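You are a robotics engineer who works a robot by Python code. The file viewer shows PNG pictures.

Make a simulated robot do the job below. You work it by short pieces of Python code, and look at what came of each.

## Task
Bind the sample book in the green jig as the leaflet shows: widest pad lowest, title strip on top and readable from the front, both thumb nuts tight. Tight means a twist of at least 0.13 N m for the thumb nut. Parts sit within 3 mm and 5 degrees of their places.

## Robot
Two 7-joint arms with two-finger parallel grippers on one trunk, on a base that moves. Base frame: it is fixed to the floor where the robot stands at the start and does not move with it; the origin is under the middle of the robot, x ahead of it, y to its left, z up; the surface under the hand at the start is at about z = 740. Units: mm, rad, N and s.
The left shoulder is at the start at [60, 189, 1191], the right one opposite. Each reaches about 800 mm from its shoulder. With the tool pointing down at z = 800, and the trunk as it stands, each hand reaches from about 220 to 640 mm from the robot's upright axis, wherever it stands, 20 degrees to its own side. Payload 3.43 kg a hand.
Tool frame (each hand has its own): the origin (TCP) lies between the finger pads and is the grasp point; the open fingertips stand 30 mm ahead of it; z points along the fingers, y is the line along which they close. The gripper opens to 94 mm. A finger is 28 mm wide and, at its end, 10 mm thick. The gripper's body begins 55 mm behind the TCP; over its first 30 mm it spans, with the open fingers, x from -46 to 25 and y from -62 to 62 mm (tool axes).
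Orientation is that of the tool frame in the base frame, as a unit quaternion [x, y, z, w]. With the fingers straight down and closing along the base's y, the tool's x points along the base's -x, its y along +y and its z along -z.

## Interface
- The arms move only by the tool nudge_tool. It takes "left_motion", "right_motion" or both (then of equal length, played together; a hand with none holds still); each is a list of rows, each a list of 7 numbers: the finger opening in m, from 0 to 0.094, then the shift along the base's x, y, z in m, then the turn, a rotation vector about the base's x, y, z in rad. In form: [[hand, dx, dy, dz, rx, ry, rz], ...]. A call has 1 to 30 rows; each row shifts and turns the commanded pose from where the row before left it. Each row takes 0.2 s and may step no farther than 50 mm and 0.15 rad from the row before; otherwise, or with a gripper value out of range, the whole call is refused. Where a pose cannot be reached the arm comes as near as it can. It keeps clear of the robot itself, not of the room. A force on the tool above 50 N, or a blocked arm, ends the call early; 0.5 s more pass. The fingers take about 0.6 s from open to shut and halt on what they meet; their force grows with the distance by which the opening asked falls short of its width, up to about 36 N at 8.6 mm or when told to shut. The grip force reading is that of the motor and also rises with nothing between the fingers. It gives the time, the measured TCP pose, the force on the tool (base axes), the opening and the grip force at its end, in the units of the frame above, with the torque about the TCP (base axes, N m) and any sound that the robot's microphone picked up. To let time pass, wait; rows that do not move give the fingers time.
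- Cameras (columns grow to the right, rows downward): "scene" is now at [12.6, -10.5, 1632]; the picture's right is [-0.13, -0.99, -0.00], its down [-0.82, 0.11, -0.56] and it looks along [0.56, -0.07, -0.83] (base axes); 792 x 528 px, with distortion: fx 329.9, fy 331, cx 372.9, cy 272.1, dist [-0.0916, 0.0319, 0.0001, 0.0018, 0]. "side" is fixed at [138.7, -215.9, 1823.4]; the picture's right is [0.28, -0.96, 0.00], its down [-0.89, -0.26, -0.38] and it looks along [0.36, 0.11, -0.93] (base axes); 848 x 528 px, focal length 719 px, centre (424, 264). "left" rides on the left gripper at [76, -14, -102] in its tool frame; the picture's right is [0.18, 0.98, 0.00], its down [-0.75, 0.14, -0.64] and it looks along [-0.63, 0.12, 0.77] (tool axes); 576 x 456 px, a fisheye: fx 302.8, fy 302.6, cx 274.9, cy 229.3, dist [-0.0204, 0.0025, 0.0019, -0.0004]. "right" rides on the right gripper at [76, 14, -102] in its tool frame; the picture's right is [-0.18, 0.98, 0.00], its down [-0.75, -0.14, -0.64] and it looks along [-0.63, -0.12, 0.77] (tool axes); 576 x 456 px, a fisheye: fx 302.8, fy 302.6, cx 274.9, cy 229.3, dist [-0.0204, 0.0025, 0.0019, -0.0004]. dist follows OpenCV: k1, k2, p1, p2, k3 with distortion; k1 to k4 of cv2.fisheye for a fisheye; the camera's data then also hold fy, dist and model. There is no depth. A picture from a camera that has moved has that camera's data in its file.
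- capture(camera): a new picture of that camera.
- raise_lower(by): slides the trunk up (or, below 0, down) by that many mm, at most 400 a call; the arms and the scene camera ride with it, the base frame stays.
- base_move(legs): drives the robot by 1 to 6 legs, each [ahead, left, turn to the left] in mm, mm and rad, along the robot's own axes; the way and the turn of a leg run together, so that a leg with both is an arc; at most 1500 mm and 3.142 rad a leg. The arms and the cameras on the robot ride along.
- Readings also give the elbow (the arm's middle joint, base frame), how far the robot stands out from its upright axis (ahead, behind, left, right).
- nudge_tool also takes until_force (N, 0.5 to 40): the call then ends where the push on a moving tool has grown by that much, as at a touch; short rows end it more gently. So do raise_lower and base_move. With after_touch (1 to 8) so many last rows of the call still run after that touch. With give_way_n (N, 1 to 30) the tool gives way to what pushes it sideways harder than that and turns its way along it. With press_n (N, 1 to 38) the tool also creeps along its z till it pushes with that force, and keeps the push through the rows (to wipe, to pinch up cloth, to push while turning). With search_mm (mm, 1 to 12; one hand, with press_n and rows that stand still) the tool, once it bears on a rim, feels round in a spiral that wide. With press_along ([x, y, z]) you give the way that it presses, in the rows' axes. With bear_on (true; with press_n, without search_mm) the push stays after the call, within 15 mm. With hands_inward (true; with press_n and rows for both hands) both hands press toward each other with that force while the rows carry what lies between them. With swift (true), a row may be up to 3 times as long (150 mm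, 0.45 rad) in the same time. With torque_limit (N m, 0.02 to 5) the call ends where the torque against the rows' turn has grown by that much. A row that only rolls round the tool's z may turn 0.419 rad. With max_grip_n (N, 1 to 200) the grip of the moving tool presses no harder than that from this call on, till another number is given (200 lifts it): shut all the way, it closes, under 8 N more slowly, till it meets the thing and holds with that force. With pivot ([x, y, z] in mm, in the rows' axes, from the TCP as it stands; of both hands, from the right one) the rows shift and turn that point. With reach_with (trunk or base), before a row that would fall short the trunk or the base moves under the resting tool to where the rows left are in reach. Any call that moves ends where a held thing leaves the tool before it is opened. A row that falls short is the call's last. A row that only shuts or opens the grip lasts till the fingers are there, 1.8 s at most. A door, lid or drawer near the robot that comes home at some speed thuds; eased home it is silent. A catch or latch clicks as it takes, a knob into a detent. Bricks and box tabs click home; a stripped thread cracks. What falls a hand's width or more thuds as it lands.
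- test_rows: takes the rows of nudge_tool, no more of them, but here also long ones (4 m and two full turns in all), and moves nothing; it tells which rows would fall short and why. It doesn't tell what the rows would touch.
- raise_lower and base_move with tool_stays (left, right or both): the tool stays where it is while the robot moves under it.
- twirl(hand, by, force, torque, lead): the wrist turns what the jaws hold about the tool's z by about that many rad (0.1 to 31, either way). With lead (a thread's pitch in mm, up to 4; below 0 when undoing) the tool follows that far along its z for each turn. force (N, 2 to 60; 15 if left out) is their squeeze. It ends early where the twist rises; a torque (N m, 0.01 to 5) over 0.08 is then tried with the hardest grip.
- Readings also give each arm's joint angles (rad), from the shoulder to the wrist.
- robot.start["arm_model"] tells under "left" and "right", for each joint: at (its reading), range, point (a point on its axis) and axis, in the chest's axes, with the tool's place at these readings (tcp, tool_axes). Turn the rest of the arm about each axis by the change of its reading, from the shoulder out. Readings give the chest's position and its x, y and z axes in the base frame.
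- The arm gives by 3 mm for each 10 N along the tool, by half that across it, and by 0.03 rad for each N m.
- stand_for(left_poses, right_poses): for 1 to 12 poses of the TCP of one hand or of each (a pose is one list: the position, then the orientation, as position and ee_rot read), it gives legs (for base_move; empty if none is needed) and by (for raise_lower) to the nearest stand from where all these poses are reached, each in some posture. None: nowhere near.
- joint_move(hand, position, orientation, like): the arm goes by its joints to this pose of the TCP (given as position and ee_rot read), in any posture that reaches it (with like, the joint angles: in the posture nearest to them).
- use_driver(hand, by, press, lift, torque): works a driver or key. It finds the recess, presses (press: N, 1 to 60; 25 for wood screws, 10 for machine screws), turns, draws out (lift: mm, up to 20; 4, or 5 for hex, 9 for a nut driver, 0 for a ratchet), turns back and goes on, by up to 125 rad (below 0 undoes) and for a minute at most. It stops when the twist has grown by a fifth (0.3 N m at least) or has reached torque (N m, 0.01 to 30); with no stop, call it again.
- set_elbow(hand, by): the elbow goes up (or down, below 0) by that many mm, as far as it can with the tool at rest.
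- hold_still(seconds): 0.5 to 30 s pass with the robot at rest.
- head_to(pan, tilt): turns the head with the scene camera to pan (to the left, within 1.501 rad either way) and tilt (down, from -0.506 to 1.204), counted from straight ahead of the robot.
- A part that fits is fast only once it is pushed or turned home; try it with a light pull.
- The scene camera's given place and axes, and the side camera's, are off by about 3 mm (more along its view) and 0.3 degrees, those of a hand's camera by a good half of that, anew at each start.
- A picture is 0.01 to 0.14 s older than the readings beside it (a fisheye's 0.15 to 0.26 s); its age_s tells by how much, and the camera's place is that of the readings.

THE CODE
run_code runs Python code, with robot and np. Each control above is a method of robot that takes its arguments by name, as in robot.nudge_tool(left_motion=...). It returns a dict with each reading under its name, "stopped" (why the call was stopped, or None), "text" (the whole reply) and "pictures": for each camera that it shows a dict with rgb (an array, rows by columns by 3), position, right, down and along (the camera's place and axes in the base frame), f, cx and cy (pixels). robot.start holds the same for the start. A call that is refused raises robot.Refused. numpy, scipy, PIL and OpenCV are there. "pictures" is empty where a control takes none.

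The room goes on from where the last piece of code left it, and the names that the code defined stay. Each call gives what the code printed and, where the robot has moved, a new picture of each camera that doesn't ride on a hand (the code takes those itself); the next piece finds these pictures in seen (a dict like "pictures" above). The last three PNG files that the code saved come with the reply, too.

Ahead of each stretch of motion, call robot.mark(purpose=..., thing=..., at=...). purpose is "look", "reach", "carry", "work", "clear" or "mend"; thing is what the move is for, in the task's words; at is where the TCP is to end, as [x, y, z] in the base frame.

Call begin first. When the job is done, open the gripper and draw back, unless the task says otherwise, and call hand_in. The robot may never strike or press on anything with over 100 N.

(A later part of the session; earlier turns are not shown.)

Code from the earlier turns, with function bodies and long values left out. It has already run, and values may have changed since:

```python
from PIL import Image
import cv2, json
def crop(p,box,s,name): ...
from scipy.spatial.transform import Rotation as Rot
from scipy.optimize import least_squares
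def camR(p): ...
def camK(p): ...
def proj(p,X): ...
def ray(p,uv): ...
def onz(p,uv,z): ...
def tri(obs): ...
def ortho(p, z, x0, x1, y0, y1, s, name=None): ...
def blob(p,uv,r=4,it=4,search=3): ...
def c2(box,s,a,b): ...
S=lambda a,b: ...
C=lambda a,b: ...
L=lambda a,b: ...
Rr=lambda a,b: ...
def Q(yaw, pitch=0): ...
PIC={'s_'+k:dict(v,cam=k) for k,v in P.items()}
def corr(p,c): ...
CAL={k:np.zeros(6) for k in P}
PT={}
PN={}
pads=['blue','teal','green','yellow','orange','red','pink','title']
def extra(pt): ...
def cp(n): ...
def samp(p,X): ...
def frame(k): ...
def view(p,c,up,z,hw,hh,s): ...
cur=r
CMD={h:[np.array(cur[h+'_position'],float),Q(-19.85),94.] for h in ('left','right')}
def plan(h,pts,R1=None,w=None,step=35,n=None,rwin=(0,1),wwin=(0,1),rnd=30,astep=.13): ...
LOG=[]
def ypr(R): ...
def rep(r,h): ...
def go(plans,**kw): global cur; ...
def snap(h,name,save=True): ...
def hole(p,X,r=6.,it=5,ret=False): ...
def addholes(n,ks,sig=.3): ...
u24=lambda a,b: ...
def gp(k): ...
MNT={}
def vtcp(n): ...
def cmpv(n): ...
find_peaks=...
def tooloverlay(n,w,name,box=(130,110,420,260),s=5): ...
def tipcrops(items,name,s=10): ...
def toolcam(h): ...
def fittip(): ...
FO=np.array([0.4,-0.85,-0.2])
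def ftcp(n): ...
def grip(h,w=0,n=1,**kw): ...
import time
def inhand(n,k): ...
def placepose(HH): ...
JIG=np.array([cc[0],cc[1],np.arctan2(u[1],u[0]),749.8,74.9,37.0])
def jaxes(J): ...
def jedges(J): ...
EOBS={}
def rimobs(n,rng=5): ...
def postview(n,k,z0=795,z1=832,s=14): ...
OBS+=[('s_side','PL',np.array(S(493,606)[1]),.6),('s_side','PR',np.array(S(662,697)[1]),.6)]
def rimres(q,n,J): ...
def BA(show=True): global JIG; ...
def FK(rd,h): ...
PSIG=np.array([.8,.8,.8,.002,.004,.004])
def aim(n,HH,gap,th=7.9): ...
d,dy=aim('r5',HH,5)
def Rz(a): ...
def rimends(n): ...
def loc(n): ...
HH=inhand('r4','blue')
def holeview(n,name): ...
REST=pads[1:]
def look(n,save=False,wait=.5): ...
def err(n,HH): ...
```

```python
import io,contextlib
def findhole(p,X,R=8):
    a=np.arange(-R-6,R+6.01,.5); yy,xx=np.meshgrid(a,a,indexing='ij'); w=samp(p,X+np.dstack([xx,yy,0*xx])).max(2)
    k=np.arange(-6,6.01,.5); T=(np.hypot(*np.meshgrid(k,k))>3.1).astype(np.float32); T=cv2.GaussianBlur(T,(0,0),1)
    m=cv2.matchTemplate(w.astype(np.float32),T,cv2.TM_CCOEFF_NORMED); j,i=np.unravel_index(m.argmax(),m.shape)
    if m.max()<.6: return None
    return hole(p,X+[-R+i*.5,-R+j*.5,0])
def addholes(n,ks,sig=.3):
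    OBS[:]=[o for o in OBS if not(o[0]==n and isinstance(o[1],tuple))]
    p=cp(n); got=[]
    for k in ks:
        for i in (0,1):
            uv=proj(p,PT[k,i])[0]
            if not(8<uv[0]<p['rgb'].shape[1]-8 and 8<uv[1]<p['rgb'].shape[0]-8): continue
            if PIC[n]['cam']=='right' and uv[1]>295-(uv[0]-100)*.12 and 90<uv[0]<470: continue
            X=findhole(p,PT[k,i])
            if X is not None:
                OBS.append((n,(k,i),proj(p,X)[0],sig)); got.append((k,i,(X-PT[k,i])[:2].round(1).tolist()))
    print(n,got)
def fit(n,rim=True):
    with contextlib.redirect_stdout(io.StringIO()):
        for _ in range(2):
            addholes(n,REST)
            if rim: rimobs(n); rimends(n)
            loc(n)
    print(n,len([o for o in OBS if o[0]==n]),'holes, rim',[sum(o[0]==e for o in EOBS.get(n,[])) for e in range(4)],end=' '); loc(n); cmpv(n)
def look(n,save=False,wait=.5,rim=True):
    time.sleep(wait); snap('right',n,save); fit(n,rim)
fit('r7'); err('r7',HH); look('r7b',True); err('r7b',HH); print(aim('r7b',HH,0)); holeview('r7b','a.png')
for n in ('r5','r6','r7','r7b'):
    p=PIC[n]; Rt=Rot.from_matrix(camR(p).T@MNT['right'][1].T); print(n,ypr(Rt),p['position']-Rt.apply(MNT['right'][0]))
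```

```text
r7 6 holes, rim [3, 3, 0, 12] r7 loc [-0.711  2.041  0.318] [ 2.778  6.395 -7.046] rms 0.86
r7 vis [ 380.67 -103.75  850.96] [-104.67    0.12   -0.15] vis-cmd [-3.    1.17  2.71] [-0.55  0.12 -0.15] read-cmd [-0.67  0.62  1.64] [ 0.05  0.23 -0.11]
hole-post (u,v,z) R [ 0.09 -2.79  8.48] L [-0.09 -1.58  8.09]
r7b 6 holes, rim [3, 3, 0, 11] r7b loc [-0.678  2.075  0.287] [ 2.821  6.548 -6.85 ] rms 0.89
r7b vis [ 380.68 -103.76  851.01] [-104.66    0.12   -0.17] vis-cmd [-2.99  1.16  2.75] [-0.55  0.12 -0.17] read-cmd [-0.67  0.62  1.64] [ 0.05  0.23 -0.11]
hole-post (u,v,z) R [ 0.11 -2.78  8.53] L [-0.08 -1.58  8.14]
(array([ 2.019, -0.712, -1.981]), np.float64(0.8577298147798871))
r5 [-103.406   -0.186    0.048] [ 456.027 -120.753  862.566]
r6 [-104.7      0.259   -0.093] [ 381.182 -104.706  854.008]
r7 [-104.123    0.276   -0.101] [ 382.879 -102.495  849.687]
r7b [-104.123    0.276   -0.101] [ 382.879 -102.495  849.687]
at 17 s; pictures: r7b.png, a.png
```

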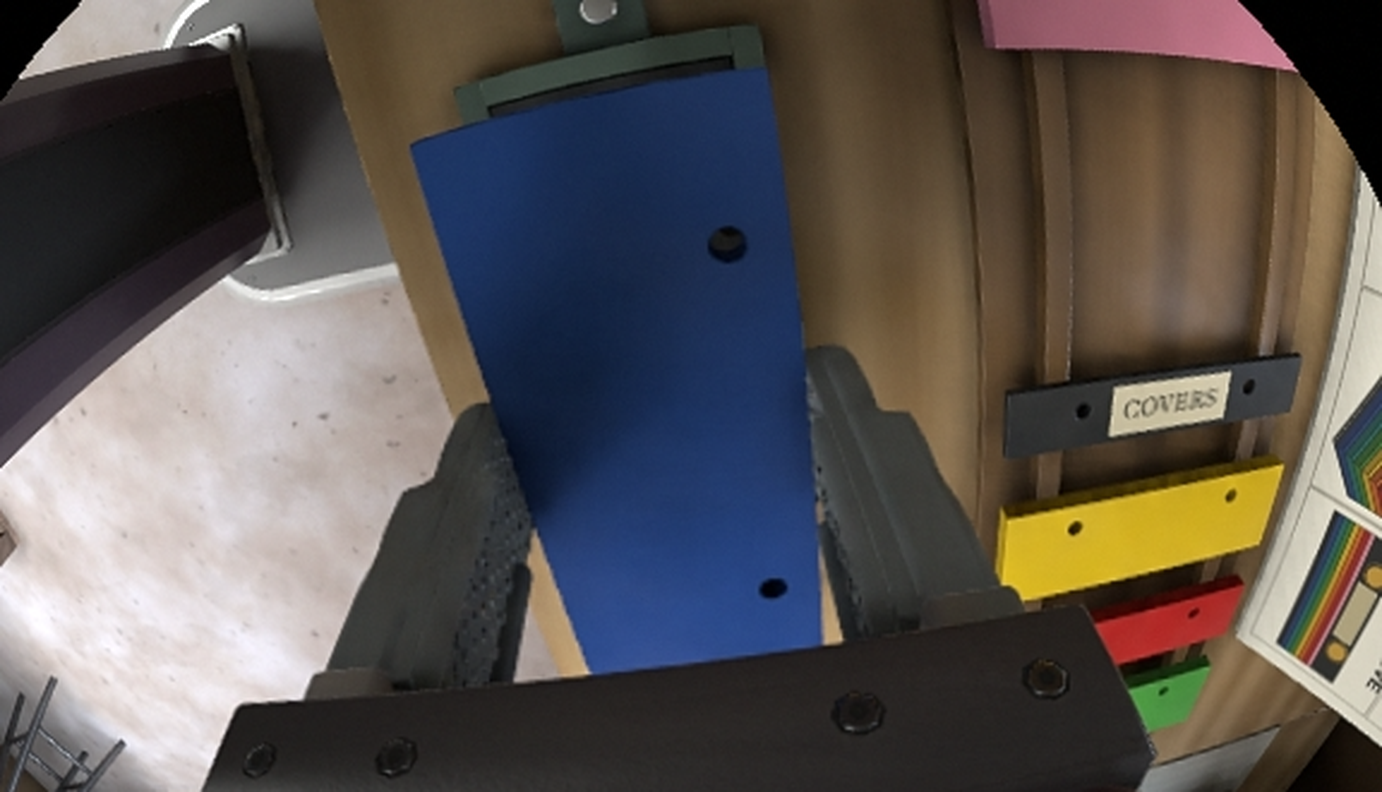

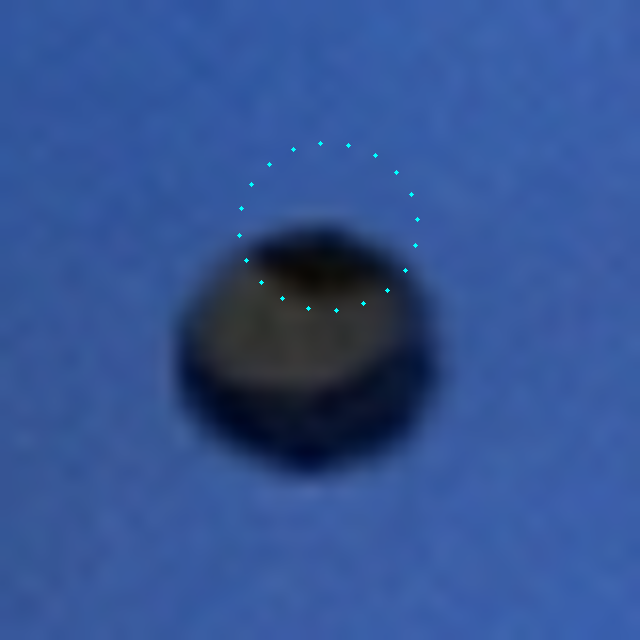

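```python
def chain(h,*segs):
    old=list(CMD[h]); rows=[]
    for s in segs:
        r_,CMD[h]=plan(h,**s); rows+=r_
    new=CMD[h]; CMD[h]=old; return rows,new
c,u,v=frame('jig'); p1=CMD['right'][0]+v*1.8
go({'right':chain('right',dict(pts=p1+[0,0,-.5],R1=Rz(.85)*CMD['right'][1],n=1),dict(pts=p1+[0,0,-16],step=2.5))},until_force=5)
look('r8',True); err('r8',HH); holeview('r8','a.png')
```

```text
right t 18.6 stop None pos [ 385.3 -103.4  833.7] cmd [ 385.4 -105.3  832.3] ypr [-103.33    0.14   -0.18] F [-0.3, 1.3, -0.5] T [-0.05, -0.04, -0.03] w 59.0 g 22.6 chest 1100.6
   >> right joints allow a turn about the tool's z of: [1.047, -4.887]
r8 6 holes, rim [3, 3, 0, 14] r8 loc [-1.134  1.286 -0.778] [ 0.944  3.098 -1.599] rms 0.67
r8 vis [ 383.59 -104.73  834.49] [-103.47    0.02   -0.25] vis-cmd [-1.83  0.61  2.23] [-0.21  0.02 -0.25] read-cmd [-0.12  1.95  1.44] [-0.06  0.14 -0.18]
hole-post (u,v,z) R [ 0.02  1.06 -7.95] L [-0.17  0.58 -8.49]
at 19 s; pictures: scene, side, r8.png, a.png
```

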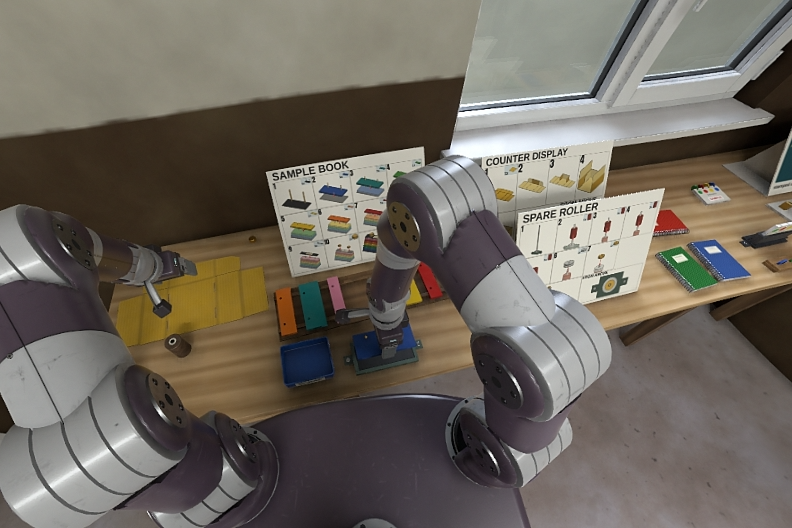

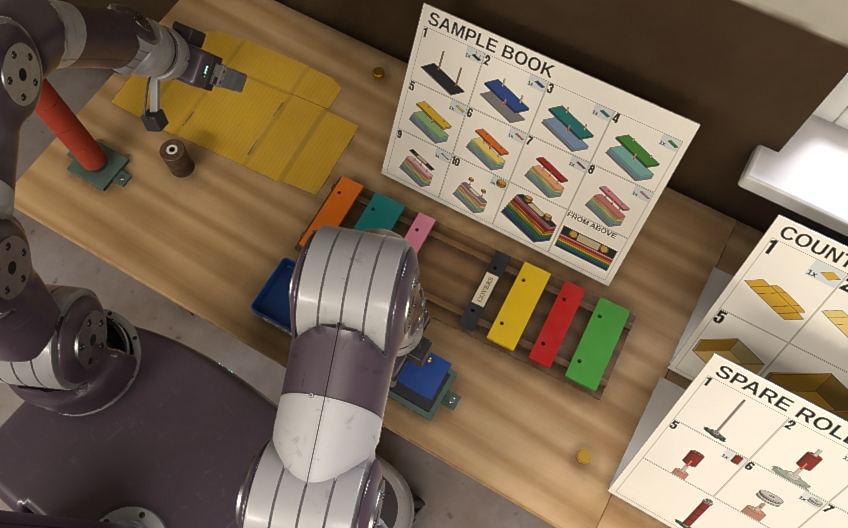

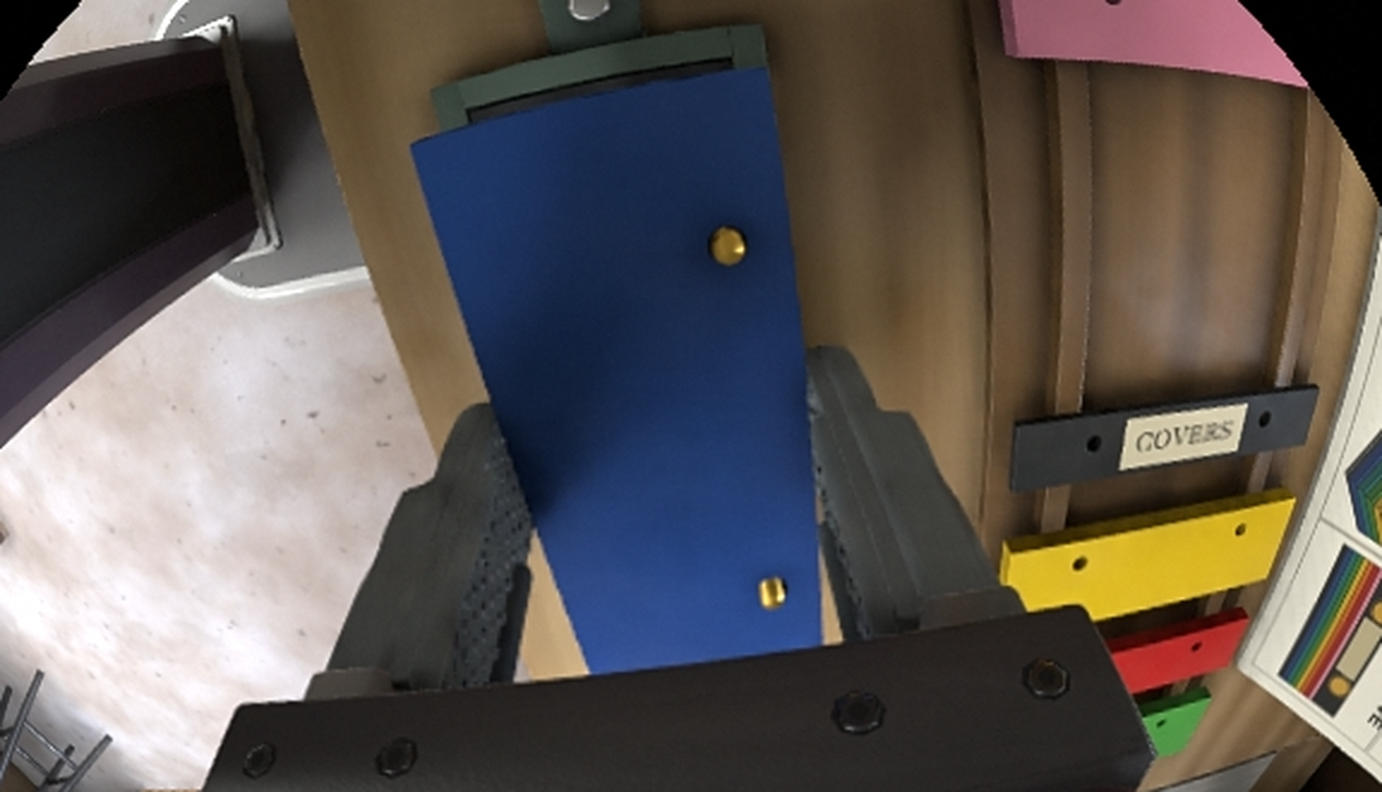

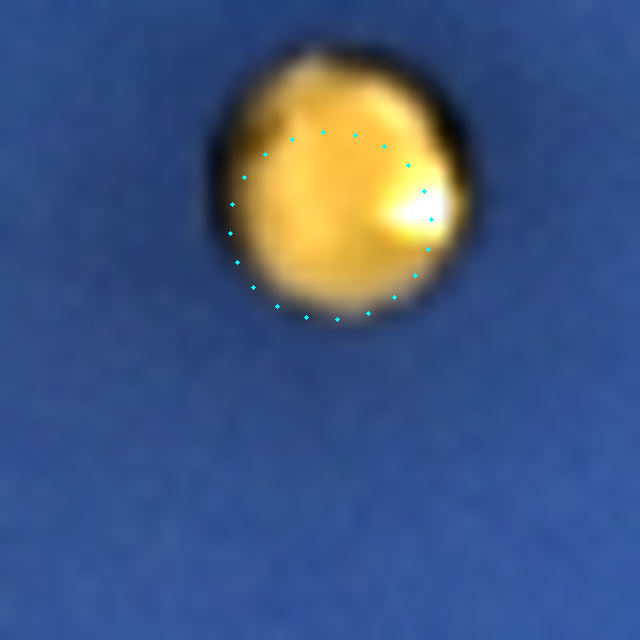

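```python
INS=(CMD['right'][0].copy(),CMD['right'][1],[h.copy() for h in HH])
go({'right':chain('right',dict(pts=CMD['right'][0]+[0,0,-49],step=5),dict(pts=CMD['right'][0]+[0,0,-54.5],step=2))},until_force=4)
look('r9',True); err('r9',HH)
Image.fromarray(np.vstack([np.hstack([postview(n,'PR'),postview(n,'PL')]) for n in ('r8','r9')])).save('a.png')
```

```text
right t 21.9 stop stopped in row 14 (right hand): the force on the tool changed by as much as was asked; the commanded pose now lies on the row's line, as far along as the tool got pos [ 386.1 -105.8  782.6] cmd [ 386.1 -105.8  782.6] ypr [-103.33    0.14   -0.18] F [-0.5, 0.2, -1.1] T [0.02, -0.02, -0.01] w 59.0 g 22.9 chest 1100.5
   >> right joints allow a turn about the tool's z of: [3.84, -6.283]
   >> stopped in row 14 (right hand): the force on the tool changed by as much as was asked; the commanded pose now lies on the row's line, as far along as the tool got
r9 6 holes, rim [4, 22, 0, 12] r9 loc [-1.034  1.082  2.286] [ 1.019  2.028 -1.798] rms 0.9
r9 vis [ 383.43 -104.98  782.41] [-103.47    0.09   -0.27] vis-cmd [-2.67  0.82 -0.19] [-0.2   0.09 -0.27] read-cmd [0. 0. 0.] [-0.06  0.14 -0.18]
hole-post (u,v,z) R [  0.26   0.95 -60.09] L [  0.07   0.47 -60.52]
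r8 PR (np.int64(305), np.int64(234))
r8 PL (np.int64(286), np.int64(89))
r9 PR (np.int64(316), np.int64(317))
r9 PL (np.int64(302), np.int64(147))
at 22 s; pictures: scene, side, r9.png, a.png
```

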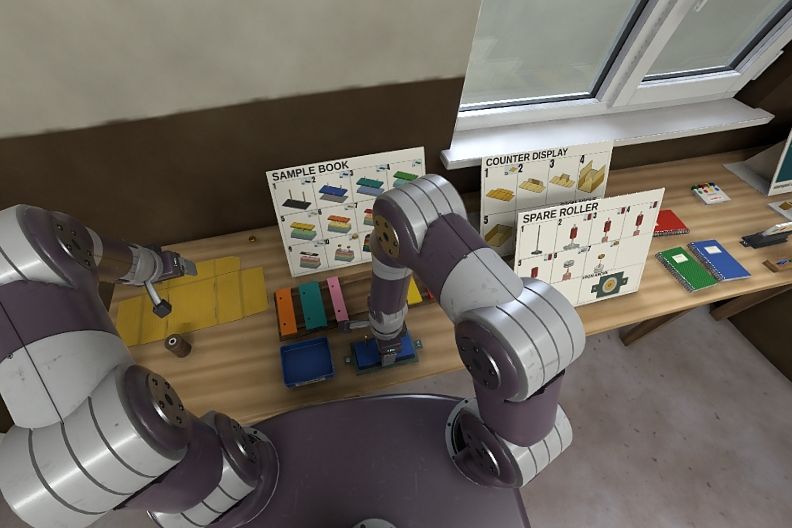

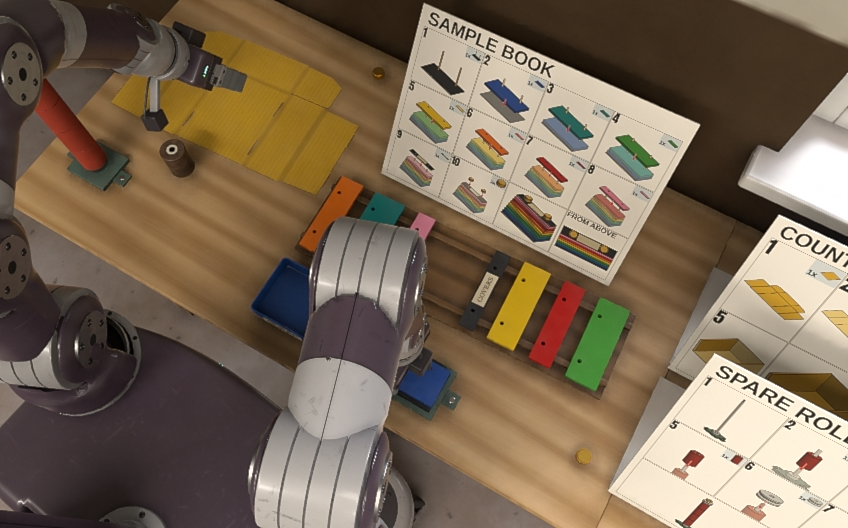

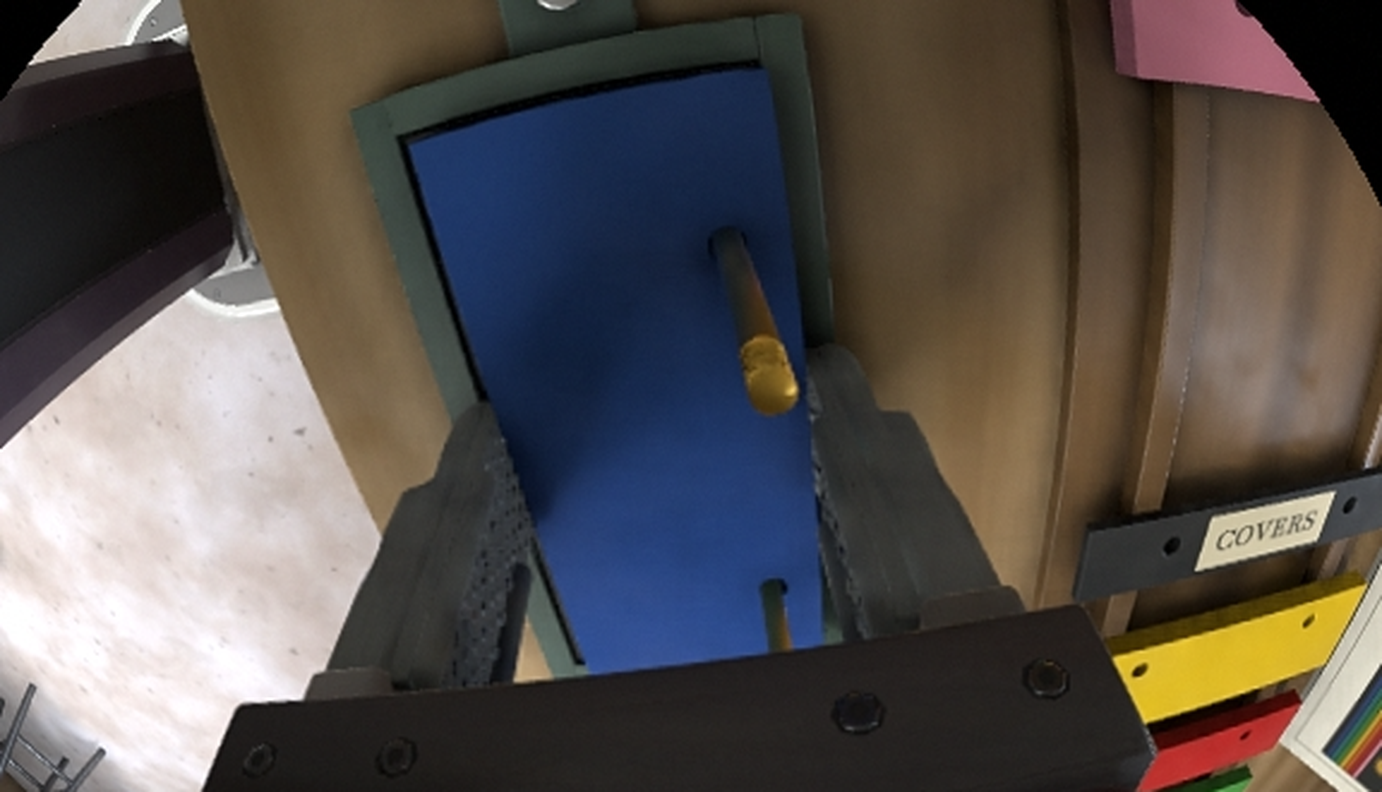

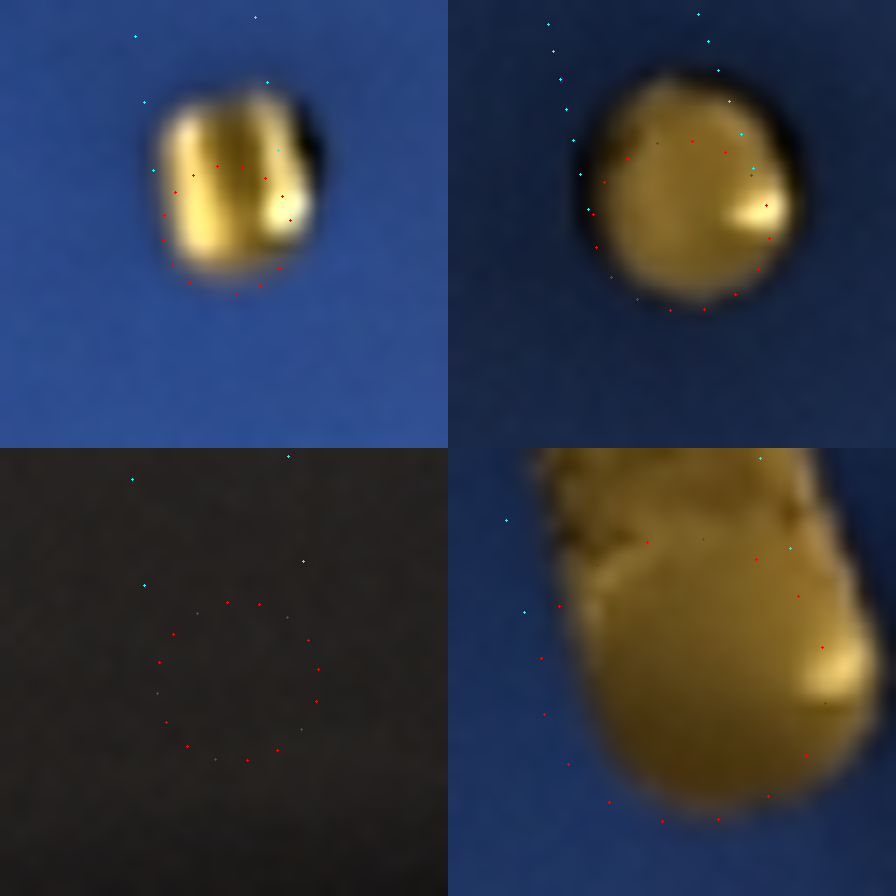

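```python
OBS+=[('r8','PR',np.array(c2((305,234),14,238,222)),.3),('r8','PL',np.array(c2((286,89),14,248,213)),.3),('r9','PL',np.array(c2((302,147),14,280,224)),.4)]
OBS[:]=[o for o in OBS if o[0]!='r7b']; EOBS.pop('r7b')
PSIG=np.array([1.1,1.1,1.1,.002,.005,.005]); BA(False); HH=inhand('r4','blue'); err('r8',HH); err('r9',HH); print(PT['PL'],PT['PR'],JIG,HH); fittip()
INS=(INS[0],INS[1],HH)
CMD['right'][0]=np.r_[INS[0][:2],781.4]
def go(plans,**kw):
    global cur
    r=robot.nudge_tool(**{h+'_motion':p[0] for h,p in plans.items()},**kw); cur=r
    for h,p in plans.items():
        CMD[h]=list(p[1])
        if r['stopped']: CMD[h][0]=np.r_[CMD[h][0][:2],r[h+'_position'][2]-1.2]
        rep(r,h); LOG.append((h,CMD[h][0].copy(),CMD[h][1],{k:v for k,v in r.items() if k!='pictures'}))
    return r
def rep(r,h):
    print(h,'t',r['time'],'stop',r['stopped'],'pos',np.array(r[h+'_position']),'cmd',CMD[h][0].round(1),'ypr',ypr(Rot.from_quat(r[h+'_ee_rot'])).round(2),'F',r[h+'_contact_force'],'T',r[h+'_torque'],'w',r[h+'_width'],'g',r[h+'_grasp_force'],'chest',r['chest position'][2])
    for l in r['text'].split('\n'):
        if not l.startswith(('time','left_','right_','trunk','robot x','stands','chest','head','stopped')) and 'joints allow' not in l: print('   >>',l)
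ROFF=np.array([-1.2,1.5,1.8])
def ptarget(k,dz=23.6):
    g,w=gp(k); R=Q(-11.5); return g+[0,0,dz]-R.apply(FO),R,w
def to_pad(k,prev,dz=23.6):
    X,R,w=ptarget(k,dz); X=X-ROFF; p0=CMD['right'][0].copy(); wo=w+13
    robot.mark(purpose='clear',thing=prev,at=[float(p0[0]),float(p0[1]),850])
    go({'right':([[wo/1000,0,0,.0005,0,0,0],[wo/1000,0,0,.0005,0,0,0],[wo/1000,0,0,.001,0,0,0]],[p0+[0,0,2],CMD['right'][1],wo])})
    assert cur['right_width']>wo-2
    pl=plan('right',[np.r_[p0[:2],872],np.r_[X[:2],850],X+[0,0,8]],R,rwin=(.14,.86),astep=.148,rnd=35,step=45)
    pl=(pl[0]+[[wo/1000,0,0,-.008,0,0,0]],[X,R,wo])
    t=robot.test_rows(right_motion=pl[0])['text']; print(len(pl[0]),t); assert t.startswith('every')
    robot.mark(purpose='reach',thing=k+(' pad' if k!='title' else ' strip'),at=[float(a) for a in X])
    go({'right':pl}); look(k+'_a',True,rim=False); d=ptarget(k,dz)[0]-vtcp(k+'_a')[0]; print('to target',d); return d
d=to_pad('teal','blue pad')
```

```text
hole-post (u,v,z) R [ 0.18  0.69 -7.91] L [ 0.    0.1  -8.31]
hole-post (u,v,z) R [  0.27   0.6  -60.28] L [  0.09  -0.01 -60.61]
[411.606 -68.917 818.39 ] [ 392.498 -146.569  818.36 ] [ 380.963 -102.255   -1.813  750.634   74.93    37.238] [array([-39.556,  18.336,  19.792]), array([40.591, 18.368, 20.325])]
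[ 1.569 -0.287 -3.305] [-0.2 -1.2  1.6  2.6 -0.3 -1.1  1.3  2.5  0.2 -0.8  1.1  2.3 -0.4 -1.   0.1  1.1 -0.9 -0.8  0.1  0.7 -0.5 -0.   0.3  1.3]
[-0.088 -0.641 -0.015  1.107] [ 0.6 -0.7  1.2  1.1 -0.7 -0.4  0.4  1.1 -0.6  0.1  0.1  1.  -1.  -0.2 -0.2 -0.4 -0.1 -0.1  0.3 -0.9  0.7  0.6  0.7 -0.4]
right t 23.1 stop None pos [ 385.8 -103.6  785.5] cmd [ 385.4 -105.3  783.4] ypr [-103.33    0.14   -0.18] F [0.1, -0.5, 0.1] T [0.03, 0.0, 0.0] w 68.2 g 0.1 chest 1100.6
18 every row is in reach
right t 27.1 stop None pos [582.    7.7 782.3] cmd [583.9   7.2 781.9] ypr [-11.36   0.26   0.32] F [0.2, 0.2, 0.2] T [-0.01, 0.0, -0.01] w 68.2 g 0.0 chest 1100.3
teal_a 6 holes, rim [0, 0, 0, 0] teal_a loc [ 1.59  -0.872  0.312] [-0.126  0.602  0.237] rms 0.48
teal_a vis [582.92   9.08 781.96] [-11.33   0.26   0.12] vis-cmd [-0.97  1.89  0.02] [0.17 0.26 0.12] read-cmd [-1.89  0.52  0.36] [0.14 0.26 0.32]
to target [-0.227 -0.393  1.781]
at 27 s; pictures: scene, side, teal_a.png
```

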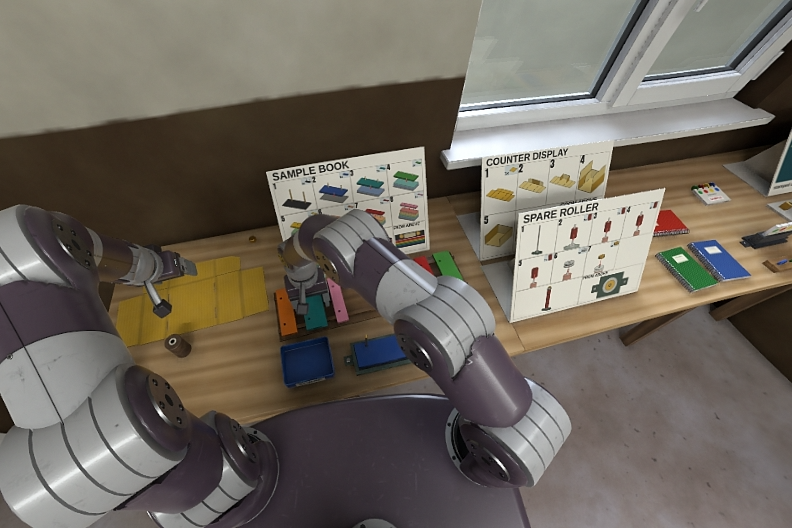

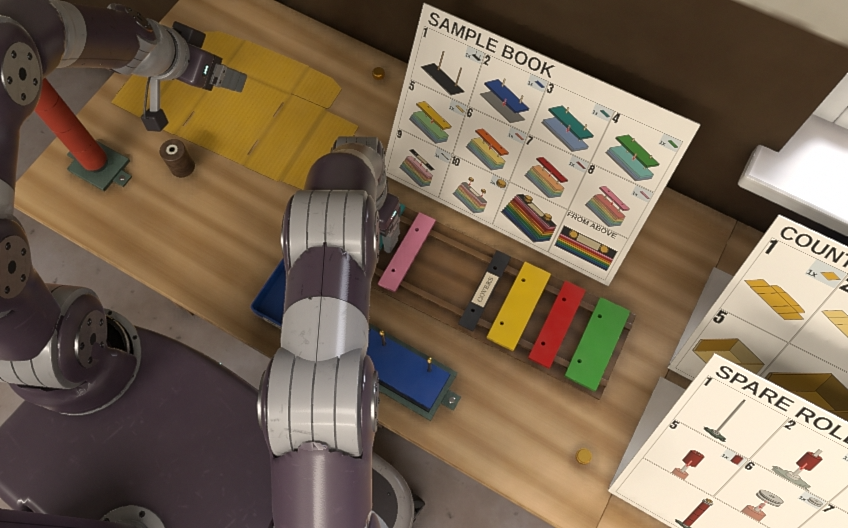

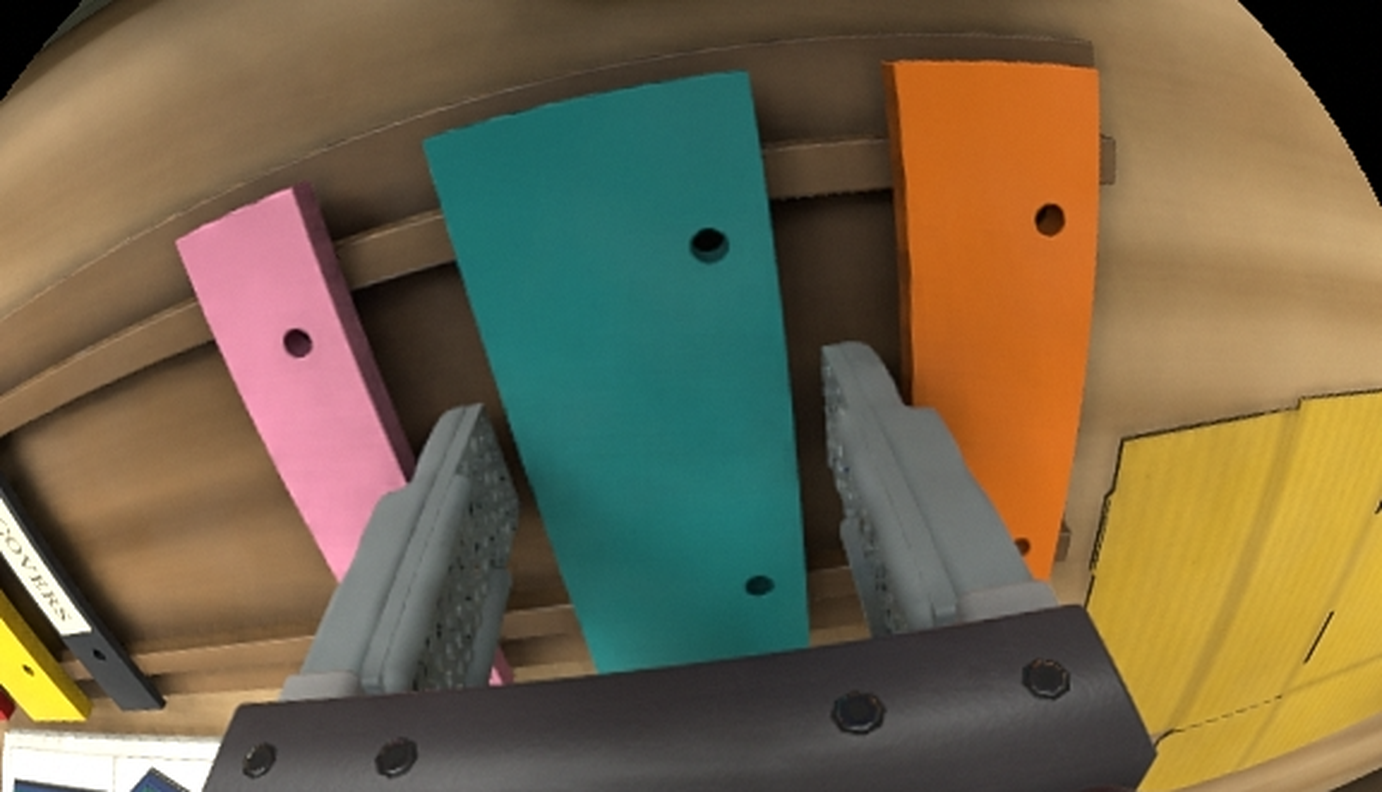

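```python
FO=np.array([0,-.7,0])
def pnp_inhand(n,k,ztop):
    tc=dict(toolcam('right'),rgb=PIC[n]['rgb']); w=60-5*pads.index(k); out=[]
    for i in (0,1): out.append(findhole(tc,np.array([(-40,40)[i],w/2-11+FO[1],ztop[i]]),5))
    return out
def take(k,dz=0):
    global HH
    go({'right':([[0,0,0,dz/1000,0,0,0]],[CMD['right'][0]+[0,0,dz],CMD['right'][1],0])})
    REST.remove(k); look(k+'_g',False,.2,rim=False); X,R=vtcp(k+'_g'); zt=[R.inv().apply(PT[k,i]-X)[2] for i in (0,1)]
    HH=pnp_inhand(k+'_g',k,zt); print('in hand',HH, None if any(h is None for h in HH) else np.linalg.norm(HH[0]-HH[1]))
    assert abs(cur['right_width']-(59-5*pads.index(k)))<1.5
cmpv('r6'); cmpv('r7'); cmpv('r8')
JOFF=np.array([-.3,.3,1.0]); JYAW=.5
def carry(k,gap=4,th=7.9):
    X,R=placepose(HH); X=X+[0,0,2.5+gap+th]-JOFF; R=Rz(-JYAW)*R; p0=CMD['right'][0]
    robot.mark(purpose='carry',thing=k+(' pad' if k!='title' else ' strip'),at=[float(X[0]),float(X[1]),780+8.*pads.index(k)])
    pl=plan('right',[p0+[0,0,68],X+[0,0,11]],R,rwin=(.12,1),astep=.148,rnd=45,step=45)
    pl=(pl[0]+[[0,0,0,-.007,0,0,0],[0,0,0,-.004,0,0,0]],[X,R,0])
    t=robot.test_rows(right_motion=pl[0])['text']; print(len(pl[0]),t); assert t.startswith('every')
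    go({'right':pl}); look(k+'_j',True); print('in hand now',pnp_inhand(k+'_j',k,[h[2] for h in HH])); err(k+'_j',HH); print(aim(k+'_j',HH,gap,th)); holeview(k+'_j','a.png')
take('teal',1.0); carry('teal')
```

```text
r6 vis [ 382.26 -103.7   854.55] [-104.76    0.26   -0.01] vis-cmd [0.19 0.97 1.29] [ 0.15  0.26 -0.01] read-cmd [0.13 0.57 2.24] [ 0.21  0.16 -0.02]
r7 vis [ 381.56 -103.21  850.71] [-104.57    0.18   -0.09] vis-cmd [-2.11  1.71  2.46] [-0.46  0.18 -0.09] read-cmd [-0.67  0.62  1.64] [ 0.05  0.23 -0.11]
r8 vis [ 384.51 -104.25  834.38] [-103.38    0.11   -0.19] vis-cmd [-0.91  1.1   2.13] [-0.11  0.11 -0.19] read-cmd [-0.12  1.95  1.44] [-0.06  0.14 -0.18]
right t 27.8 stop None pos [582.3   8.7 782.7] cmd [583.9   7.2 782.9] ypr [-11.36   0.36   0.19] F [0.3, 0.6, -0.3] T [0.01, -0.02, -0.02] w 53.9 g 23.7 chest 1100.3
teal_g 5 holes, rim [0, 0, 0, 0] teal_g loc [ 0.987 -0.42   0.643] [ 0.292 -1.16  -2.149] rms 0.41
teal_g vis [583.34   9.87 782.52] [-11.34   0.24   0.11] vis-cmd [-0.56  2.69 -0.43] [0.16 0.24 0.11] read-cmd [-1.59  1.52 -0.24] [0.14 0.36 0.19]
in hand [array([-39.48 ,  15.802,  22.03 ]), array([40.947, 15.992, 22.381])] 80.427134667063
16 every row is in reach
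right t 31.4 stop None pos [ 386.  -103.5  853.8] cmd [ 386.7 -105.   854. ] ypr [-104.13    0.02    0.16] F [0.3, 0.2, 0.2] T [0.03, 0.0, 0.02] w 53.9 g 24.2 chest 1099.7
teal_j 6 holes, rim [3, 3, 0, 5] teal_j loc [-0.507  0.267  0.282] [1.137 0.224 0.223] rms 0.5
teal_j vis [ 386.95 -102.81  855.18] [-104.14    0.06    0.14] vis-cmd [0.22 2.18 1.2 ] [0.05 0.06 0.14] read-cmd [-0.73  1.49 -0.18] [0.06 0.02 0.16]
in hand now [array([-39.538,  15.806,  22.03 ]), array([40.805, 15.924, 22.381])]
hole-post (u,v,z) R [-1.62 -0.2  10.79] L [-2.08  0.44 10.48]
(array([-0.518, -1.884, -0.195]), np.float64(0.45330990753966205))
at 31 s; pictures: scene, side, teal_j.png, a.png
```

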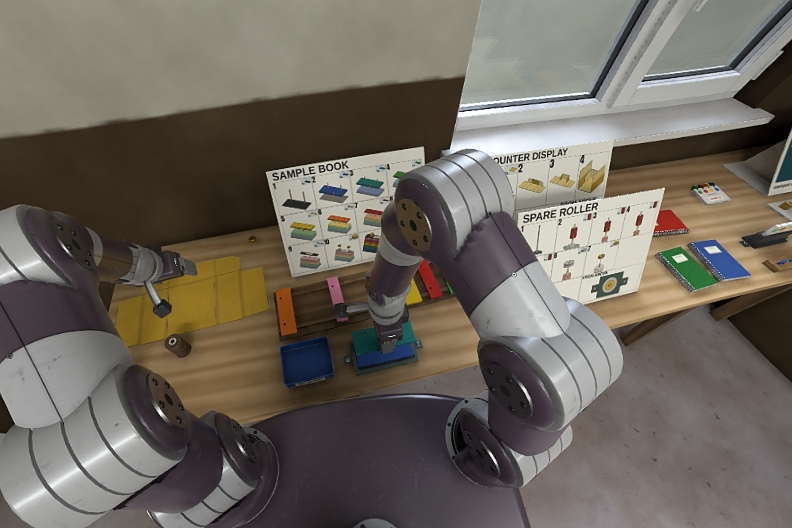

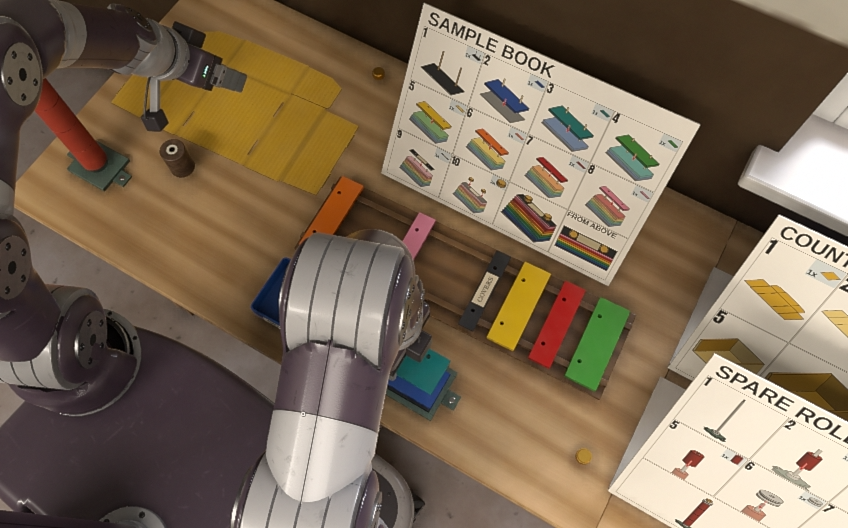

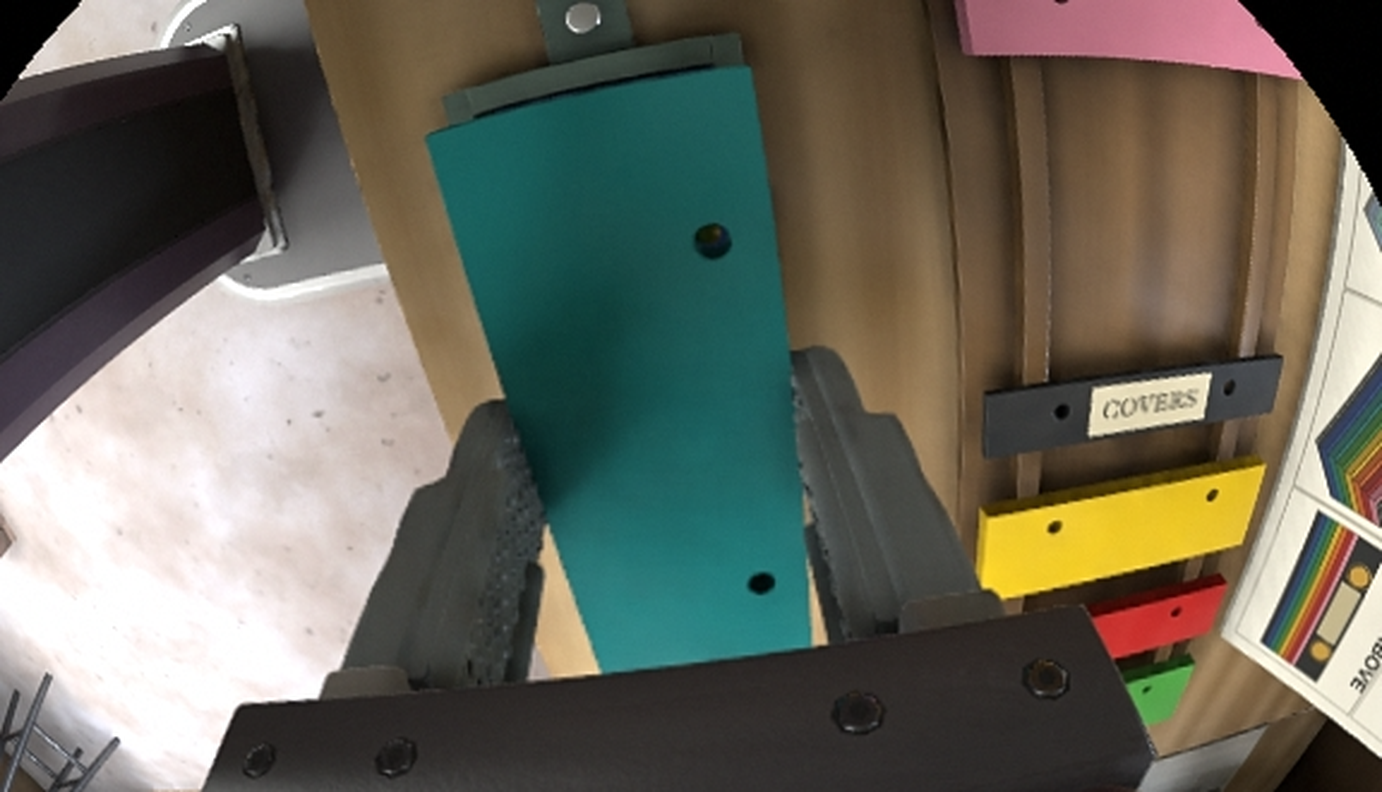

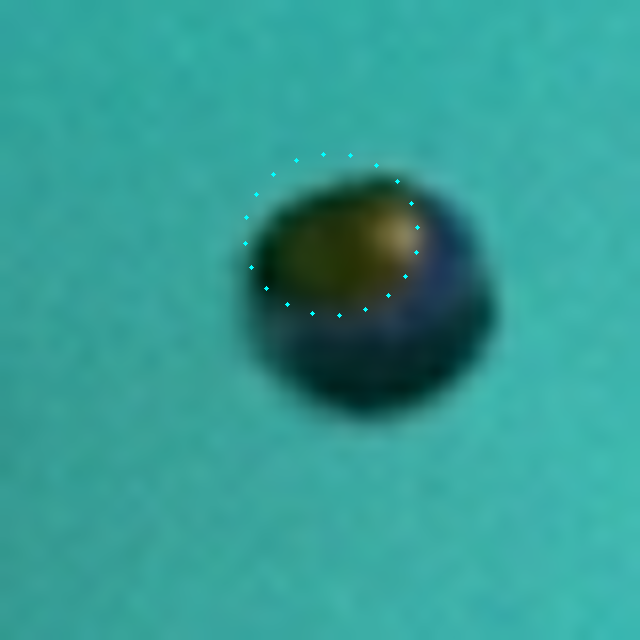

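```python
def lower(k,dxy,dyaw,zend):
    p0=CMD['right'][0]; p1=p0+[dxy[0],dxy[1],0]
    segs=[dict(pts=p1+[0,0,-1.5],R1=Rz(dyaw)*CMD['right'][1],n=1),dict(pts=p1+[0,0,-11.5],step=3.4)]
    if p1[2]-11.5>zend+5: segs.append(dict(pts=np.r_[p1[:2],zend+4],step=5))
    segs.append(dict(pts=np.r_[p1[:2],zend],step=2.01))
    r=go({'right':chain('right',*segs)},until_force=4); look(k+'_d',True,.2); e=err(k+'_d',HH)
    X,R=vtcp(k+'_d'); print('pad top z',[(X+R.apply(h))[2].round(1) for h in HH])
lower('teal',(0,-1.9),.45,787.3)
```

```text
right t 33.4 stop stopped in row 7 (right hand): the force on the tool changed by as much as was asked; the commanded pose now lies on the row's line, as far along as the tool got pos [ 386.6 -107.6  839.7] cmd [ 386.7 -106.9  838.5] ypr [-103.56   -0.14    0.18] F [0.6, 0.5, -0.7] T [0.01, 0.0, 0.02] w 53.9 g 23.7 chest 1099.6
teal_d 6 holes, rim [3, 3, 0, 11] teal_d loc [-1.5   -1.286  0.188] [ 0.698 -0.498 -0.09 ] rms 0.54
teal_d vis [ 386.17 -106.25  838.8 ] [-103.59    0.04    0.04] vis-cmd [-0.56  0.64  0.3 ] [0.15 0.04 0.04] read-cmd [-0.13 -0.71  1.2 ] [ 0.18 -0.14  0.18]
hole-post (u,v,z) R [ 1.76  0.21 -5.61] L [ 1.3   0.06 -5.94]
pad top z [np.float64(816.7), np.float64(816.5)]
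at 33 s; pictures: scene, side, teal_d.png
```

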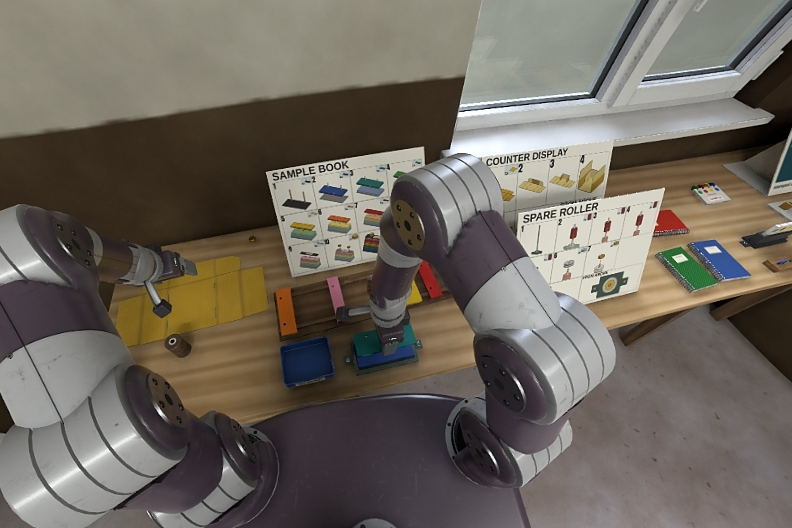

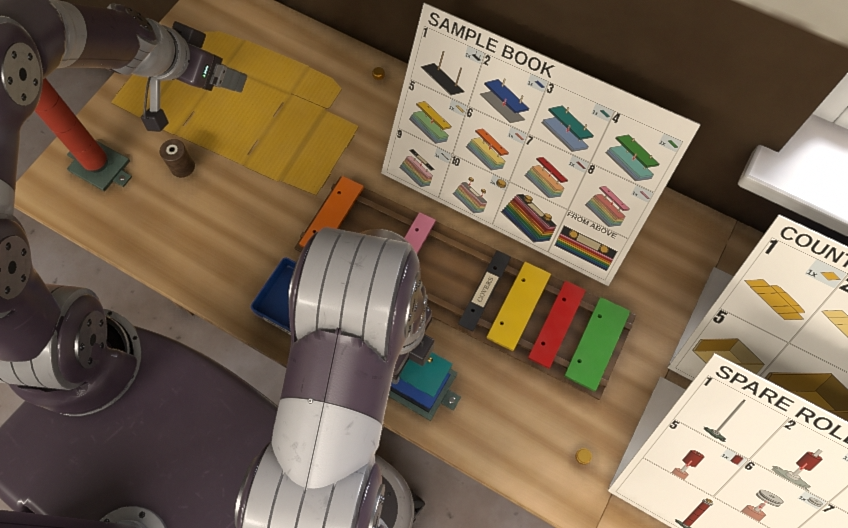

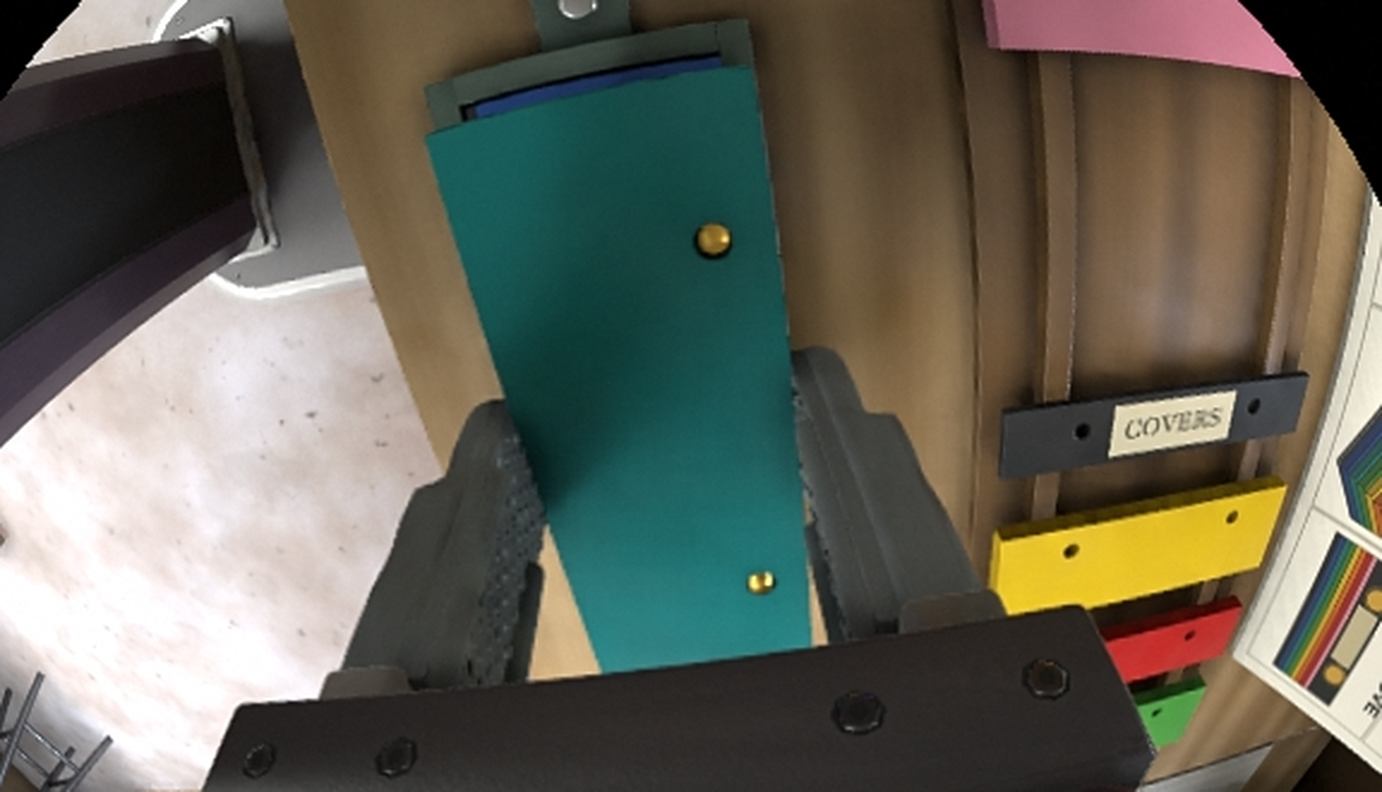

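```python
p1=CMD['right'][0]+[.2,.9,-4]
go({'right':chain('right',dict(pts=p1,n=1),dict(pts=np.r_[p1[:2],792],step=5),dict(pts=np.r_[p1[:2],788],step=2.01))},until_force=5)
look('teal_d2',True,.3); err('teal_d2',HH); X,R=vtcp('teal_d2'); print([(X+R.apply(h))[2].round(1) for h in HH])
```

```text
right t 34.3 stop stopped in row 2 (right hand): the force on the tool changed by as much as was asked; the commanded pose now lies on the row's line, as far along as the tool got pos [ 386.1 -107.3  839.9] cmd [ 386.9 -106.   838.7] ypr [-103.56   -0.14    0.18] F [0.3, -0.6, -1.6] T [0.01, -0.01, -0.03] w 53.9 g 24.0 chest 1099.7
teal_d2 6 holes, rim [3, 3, 0, 12] teal_d2 loc [-1.234 -1.334  0.12 ] [ 0.528 -0.79  -0.416] rms 0.54
teal_d2 vis [ 385.98 -106.03  838.94] [-103.6     0.02    0.07] vis-cmd [-0.95 -0.04  0.24] [0.14 0.02 0.07] read-cmd [-0.83 -1.31  1.2 ] [ 0.18 -0.14  0.18]
hole-post (u,v,z) R [ 1.6  -0.02 -5.45] L [ 1.14 -0.15 -5.8 ]
[np.float64(816.9), np.float64(816.6)]
at 34 s; pictures: scene, side, teal_d2.png
```

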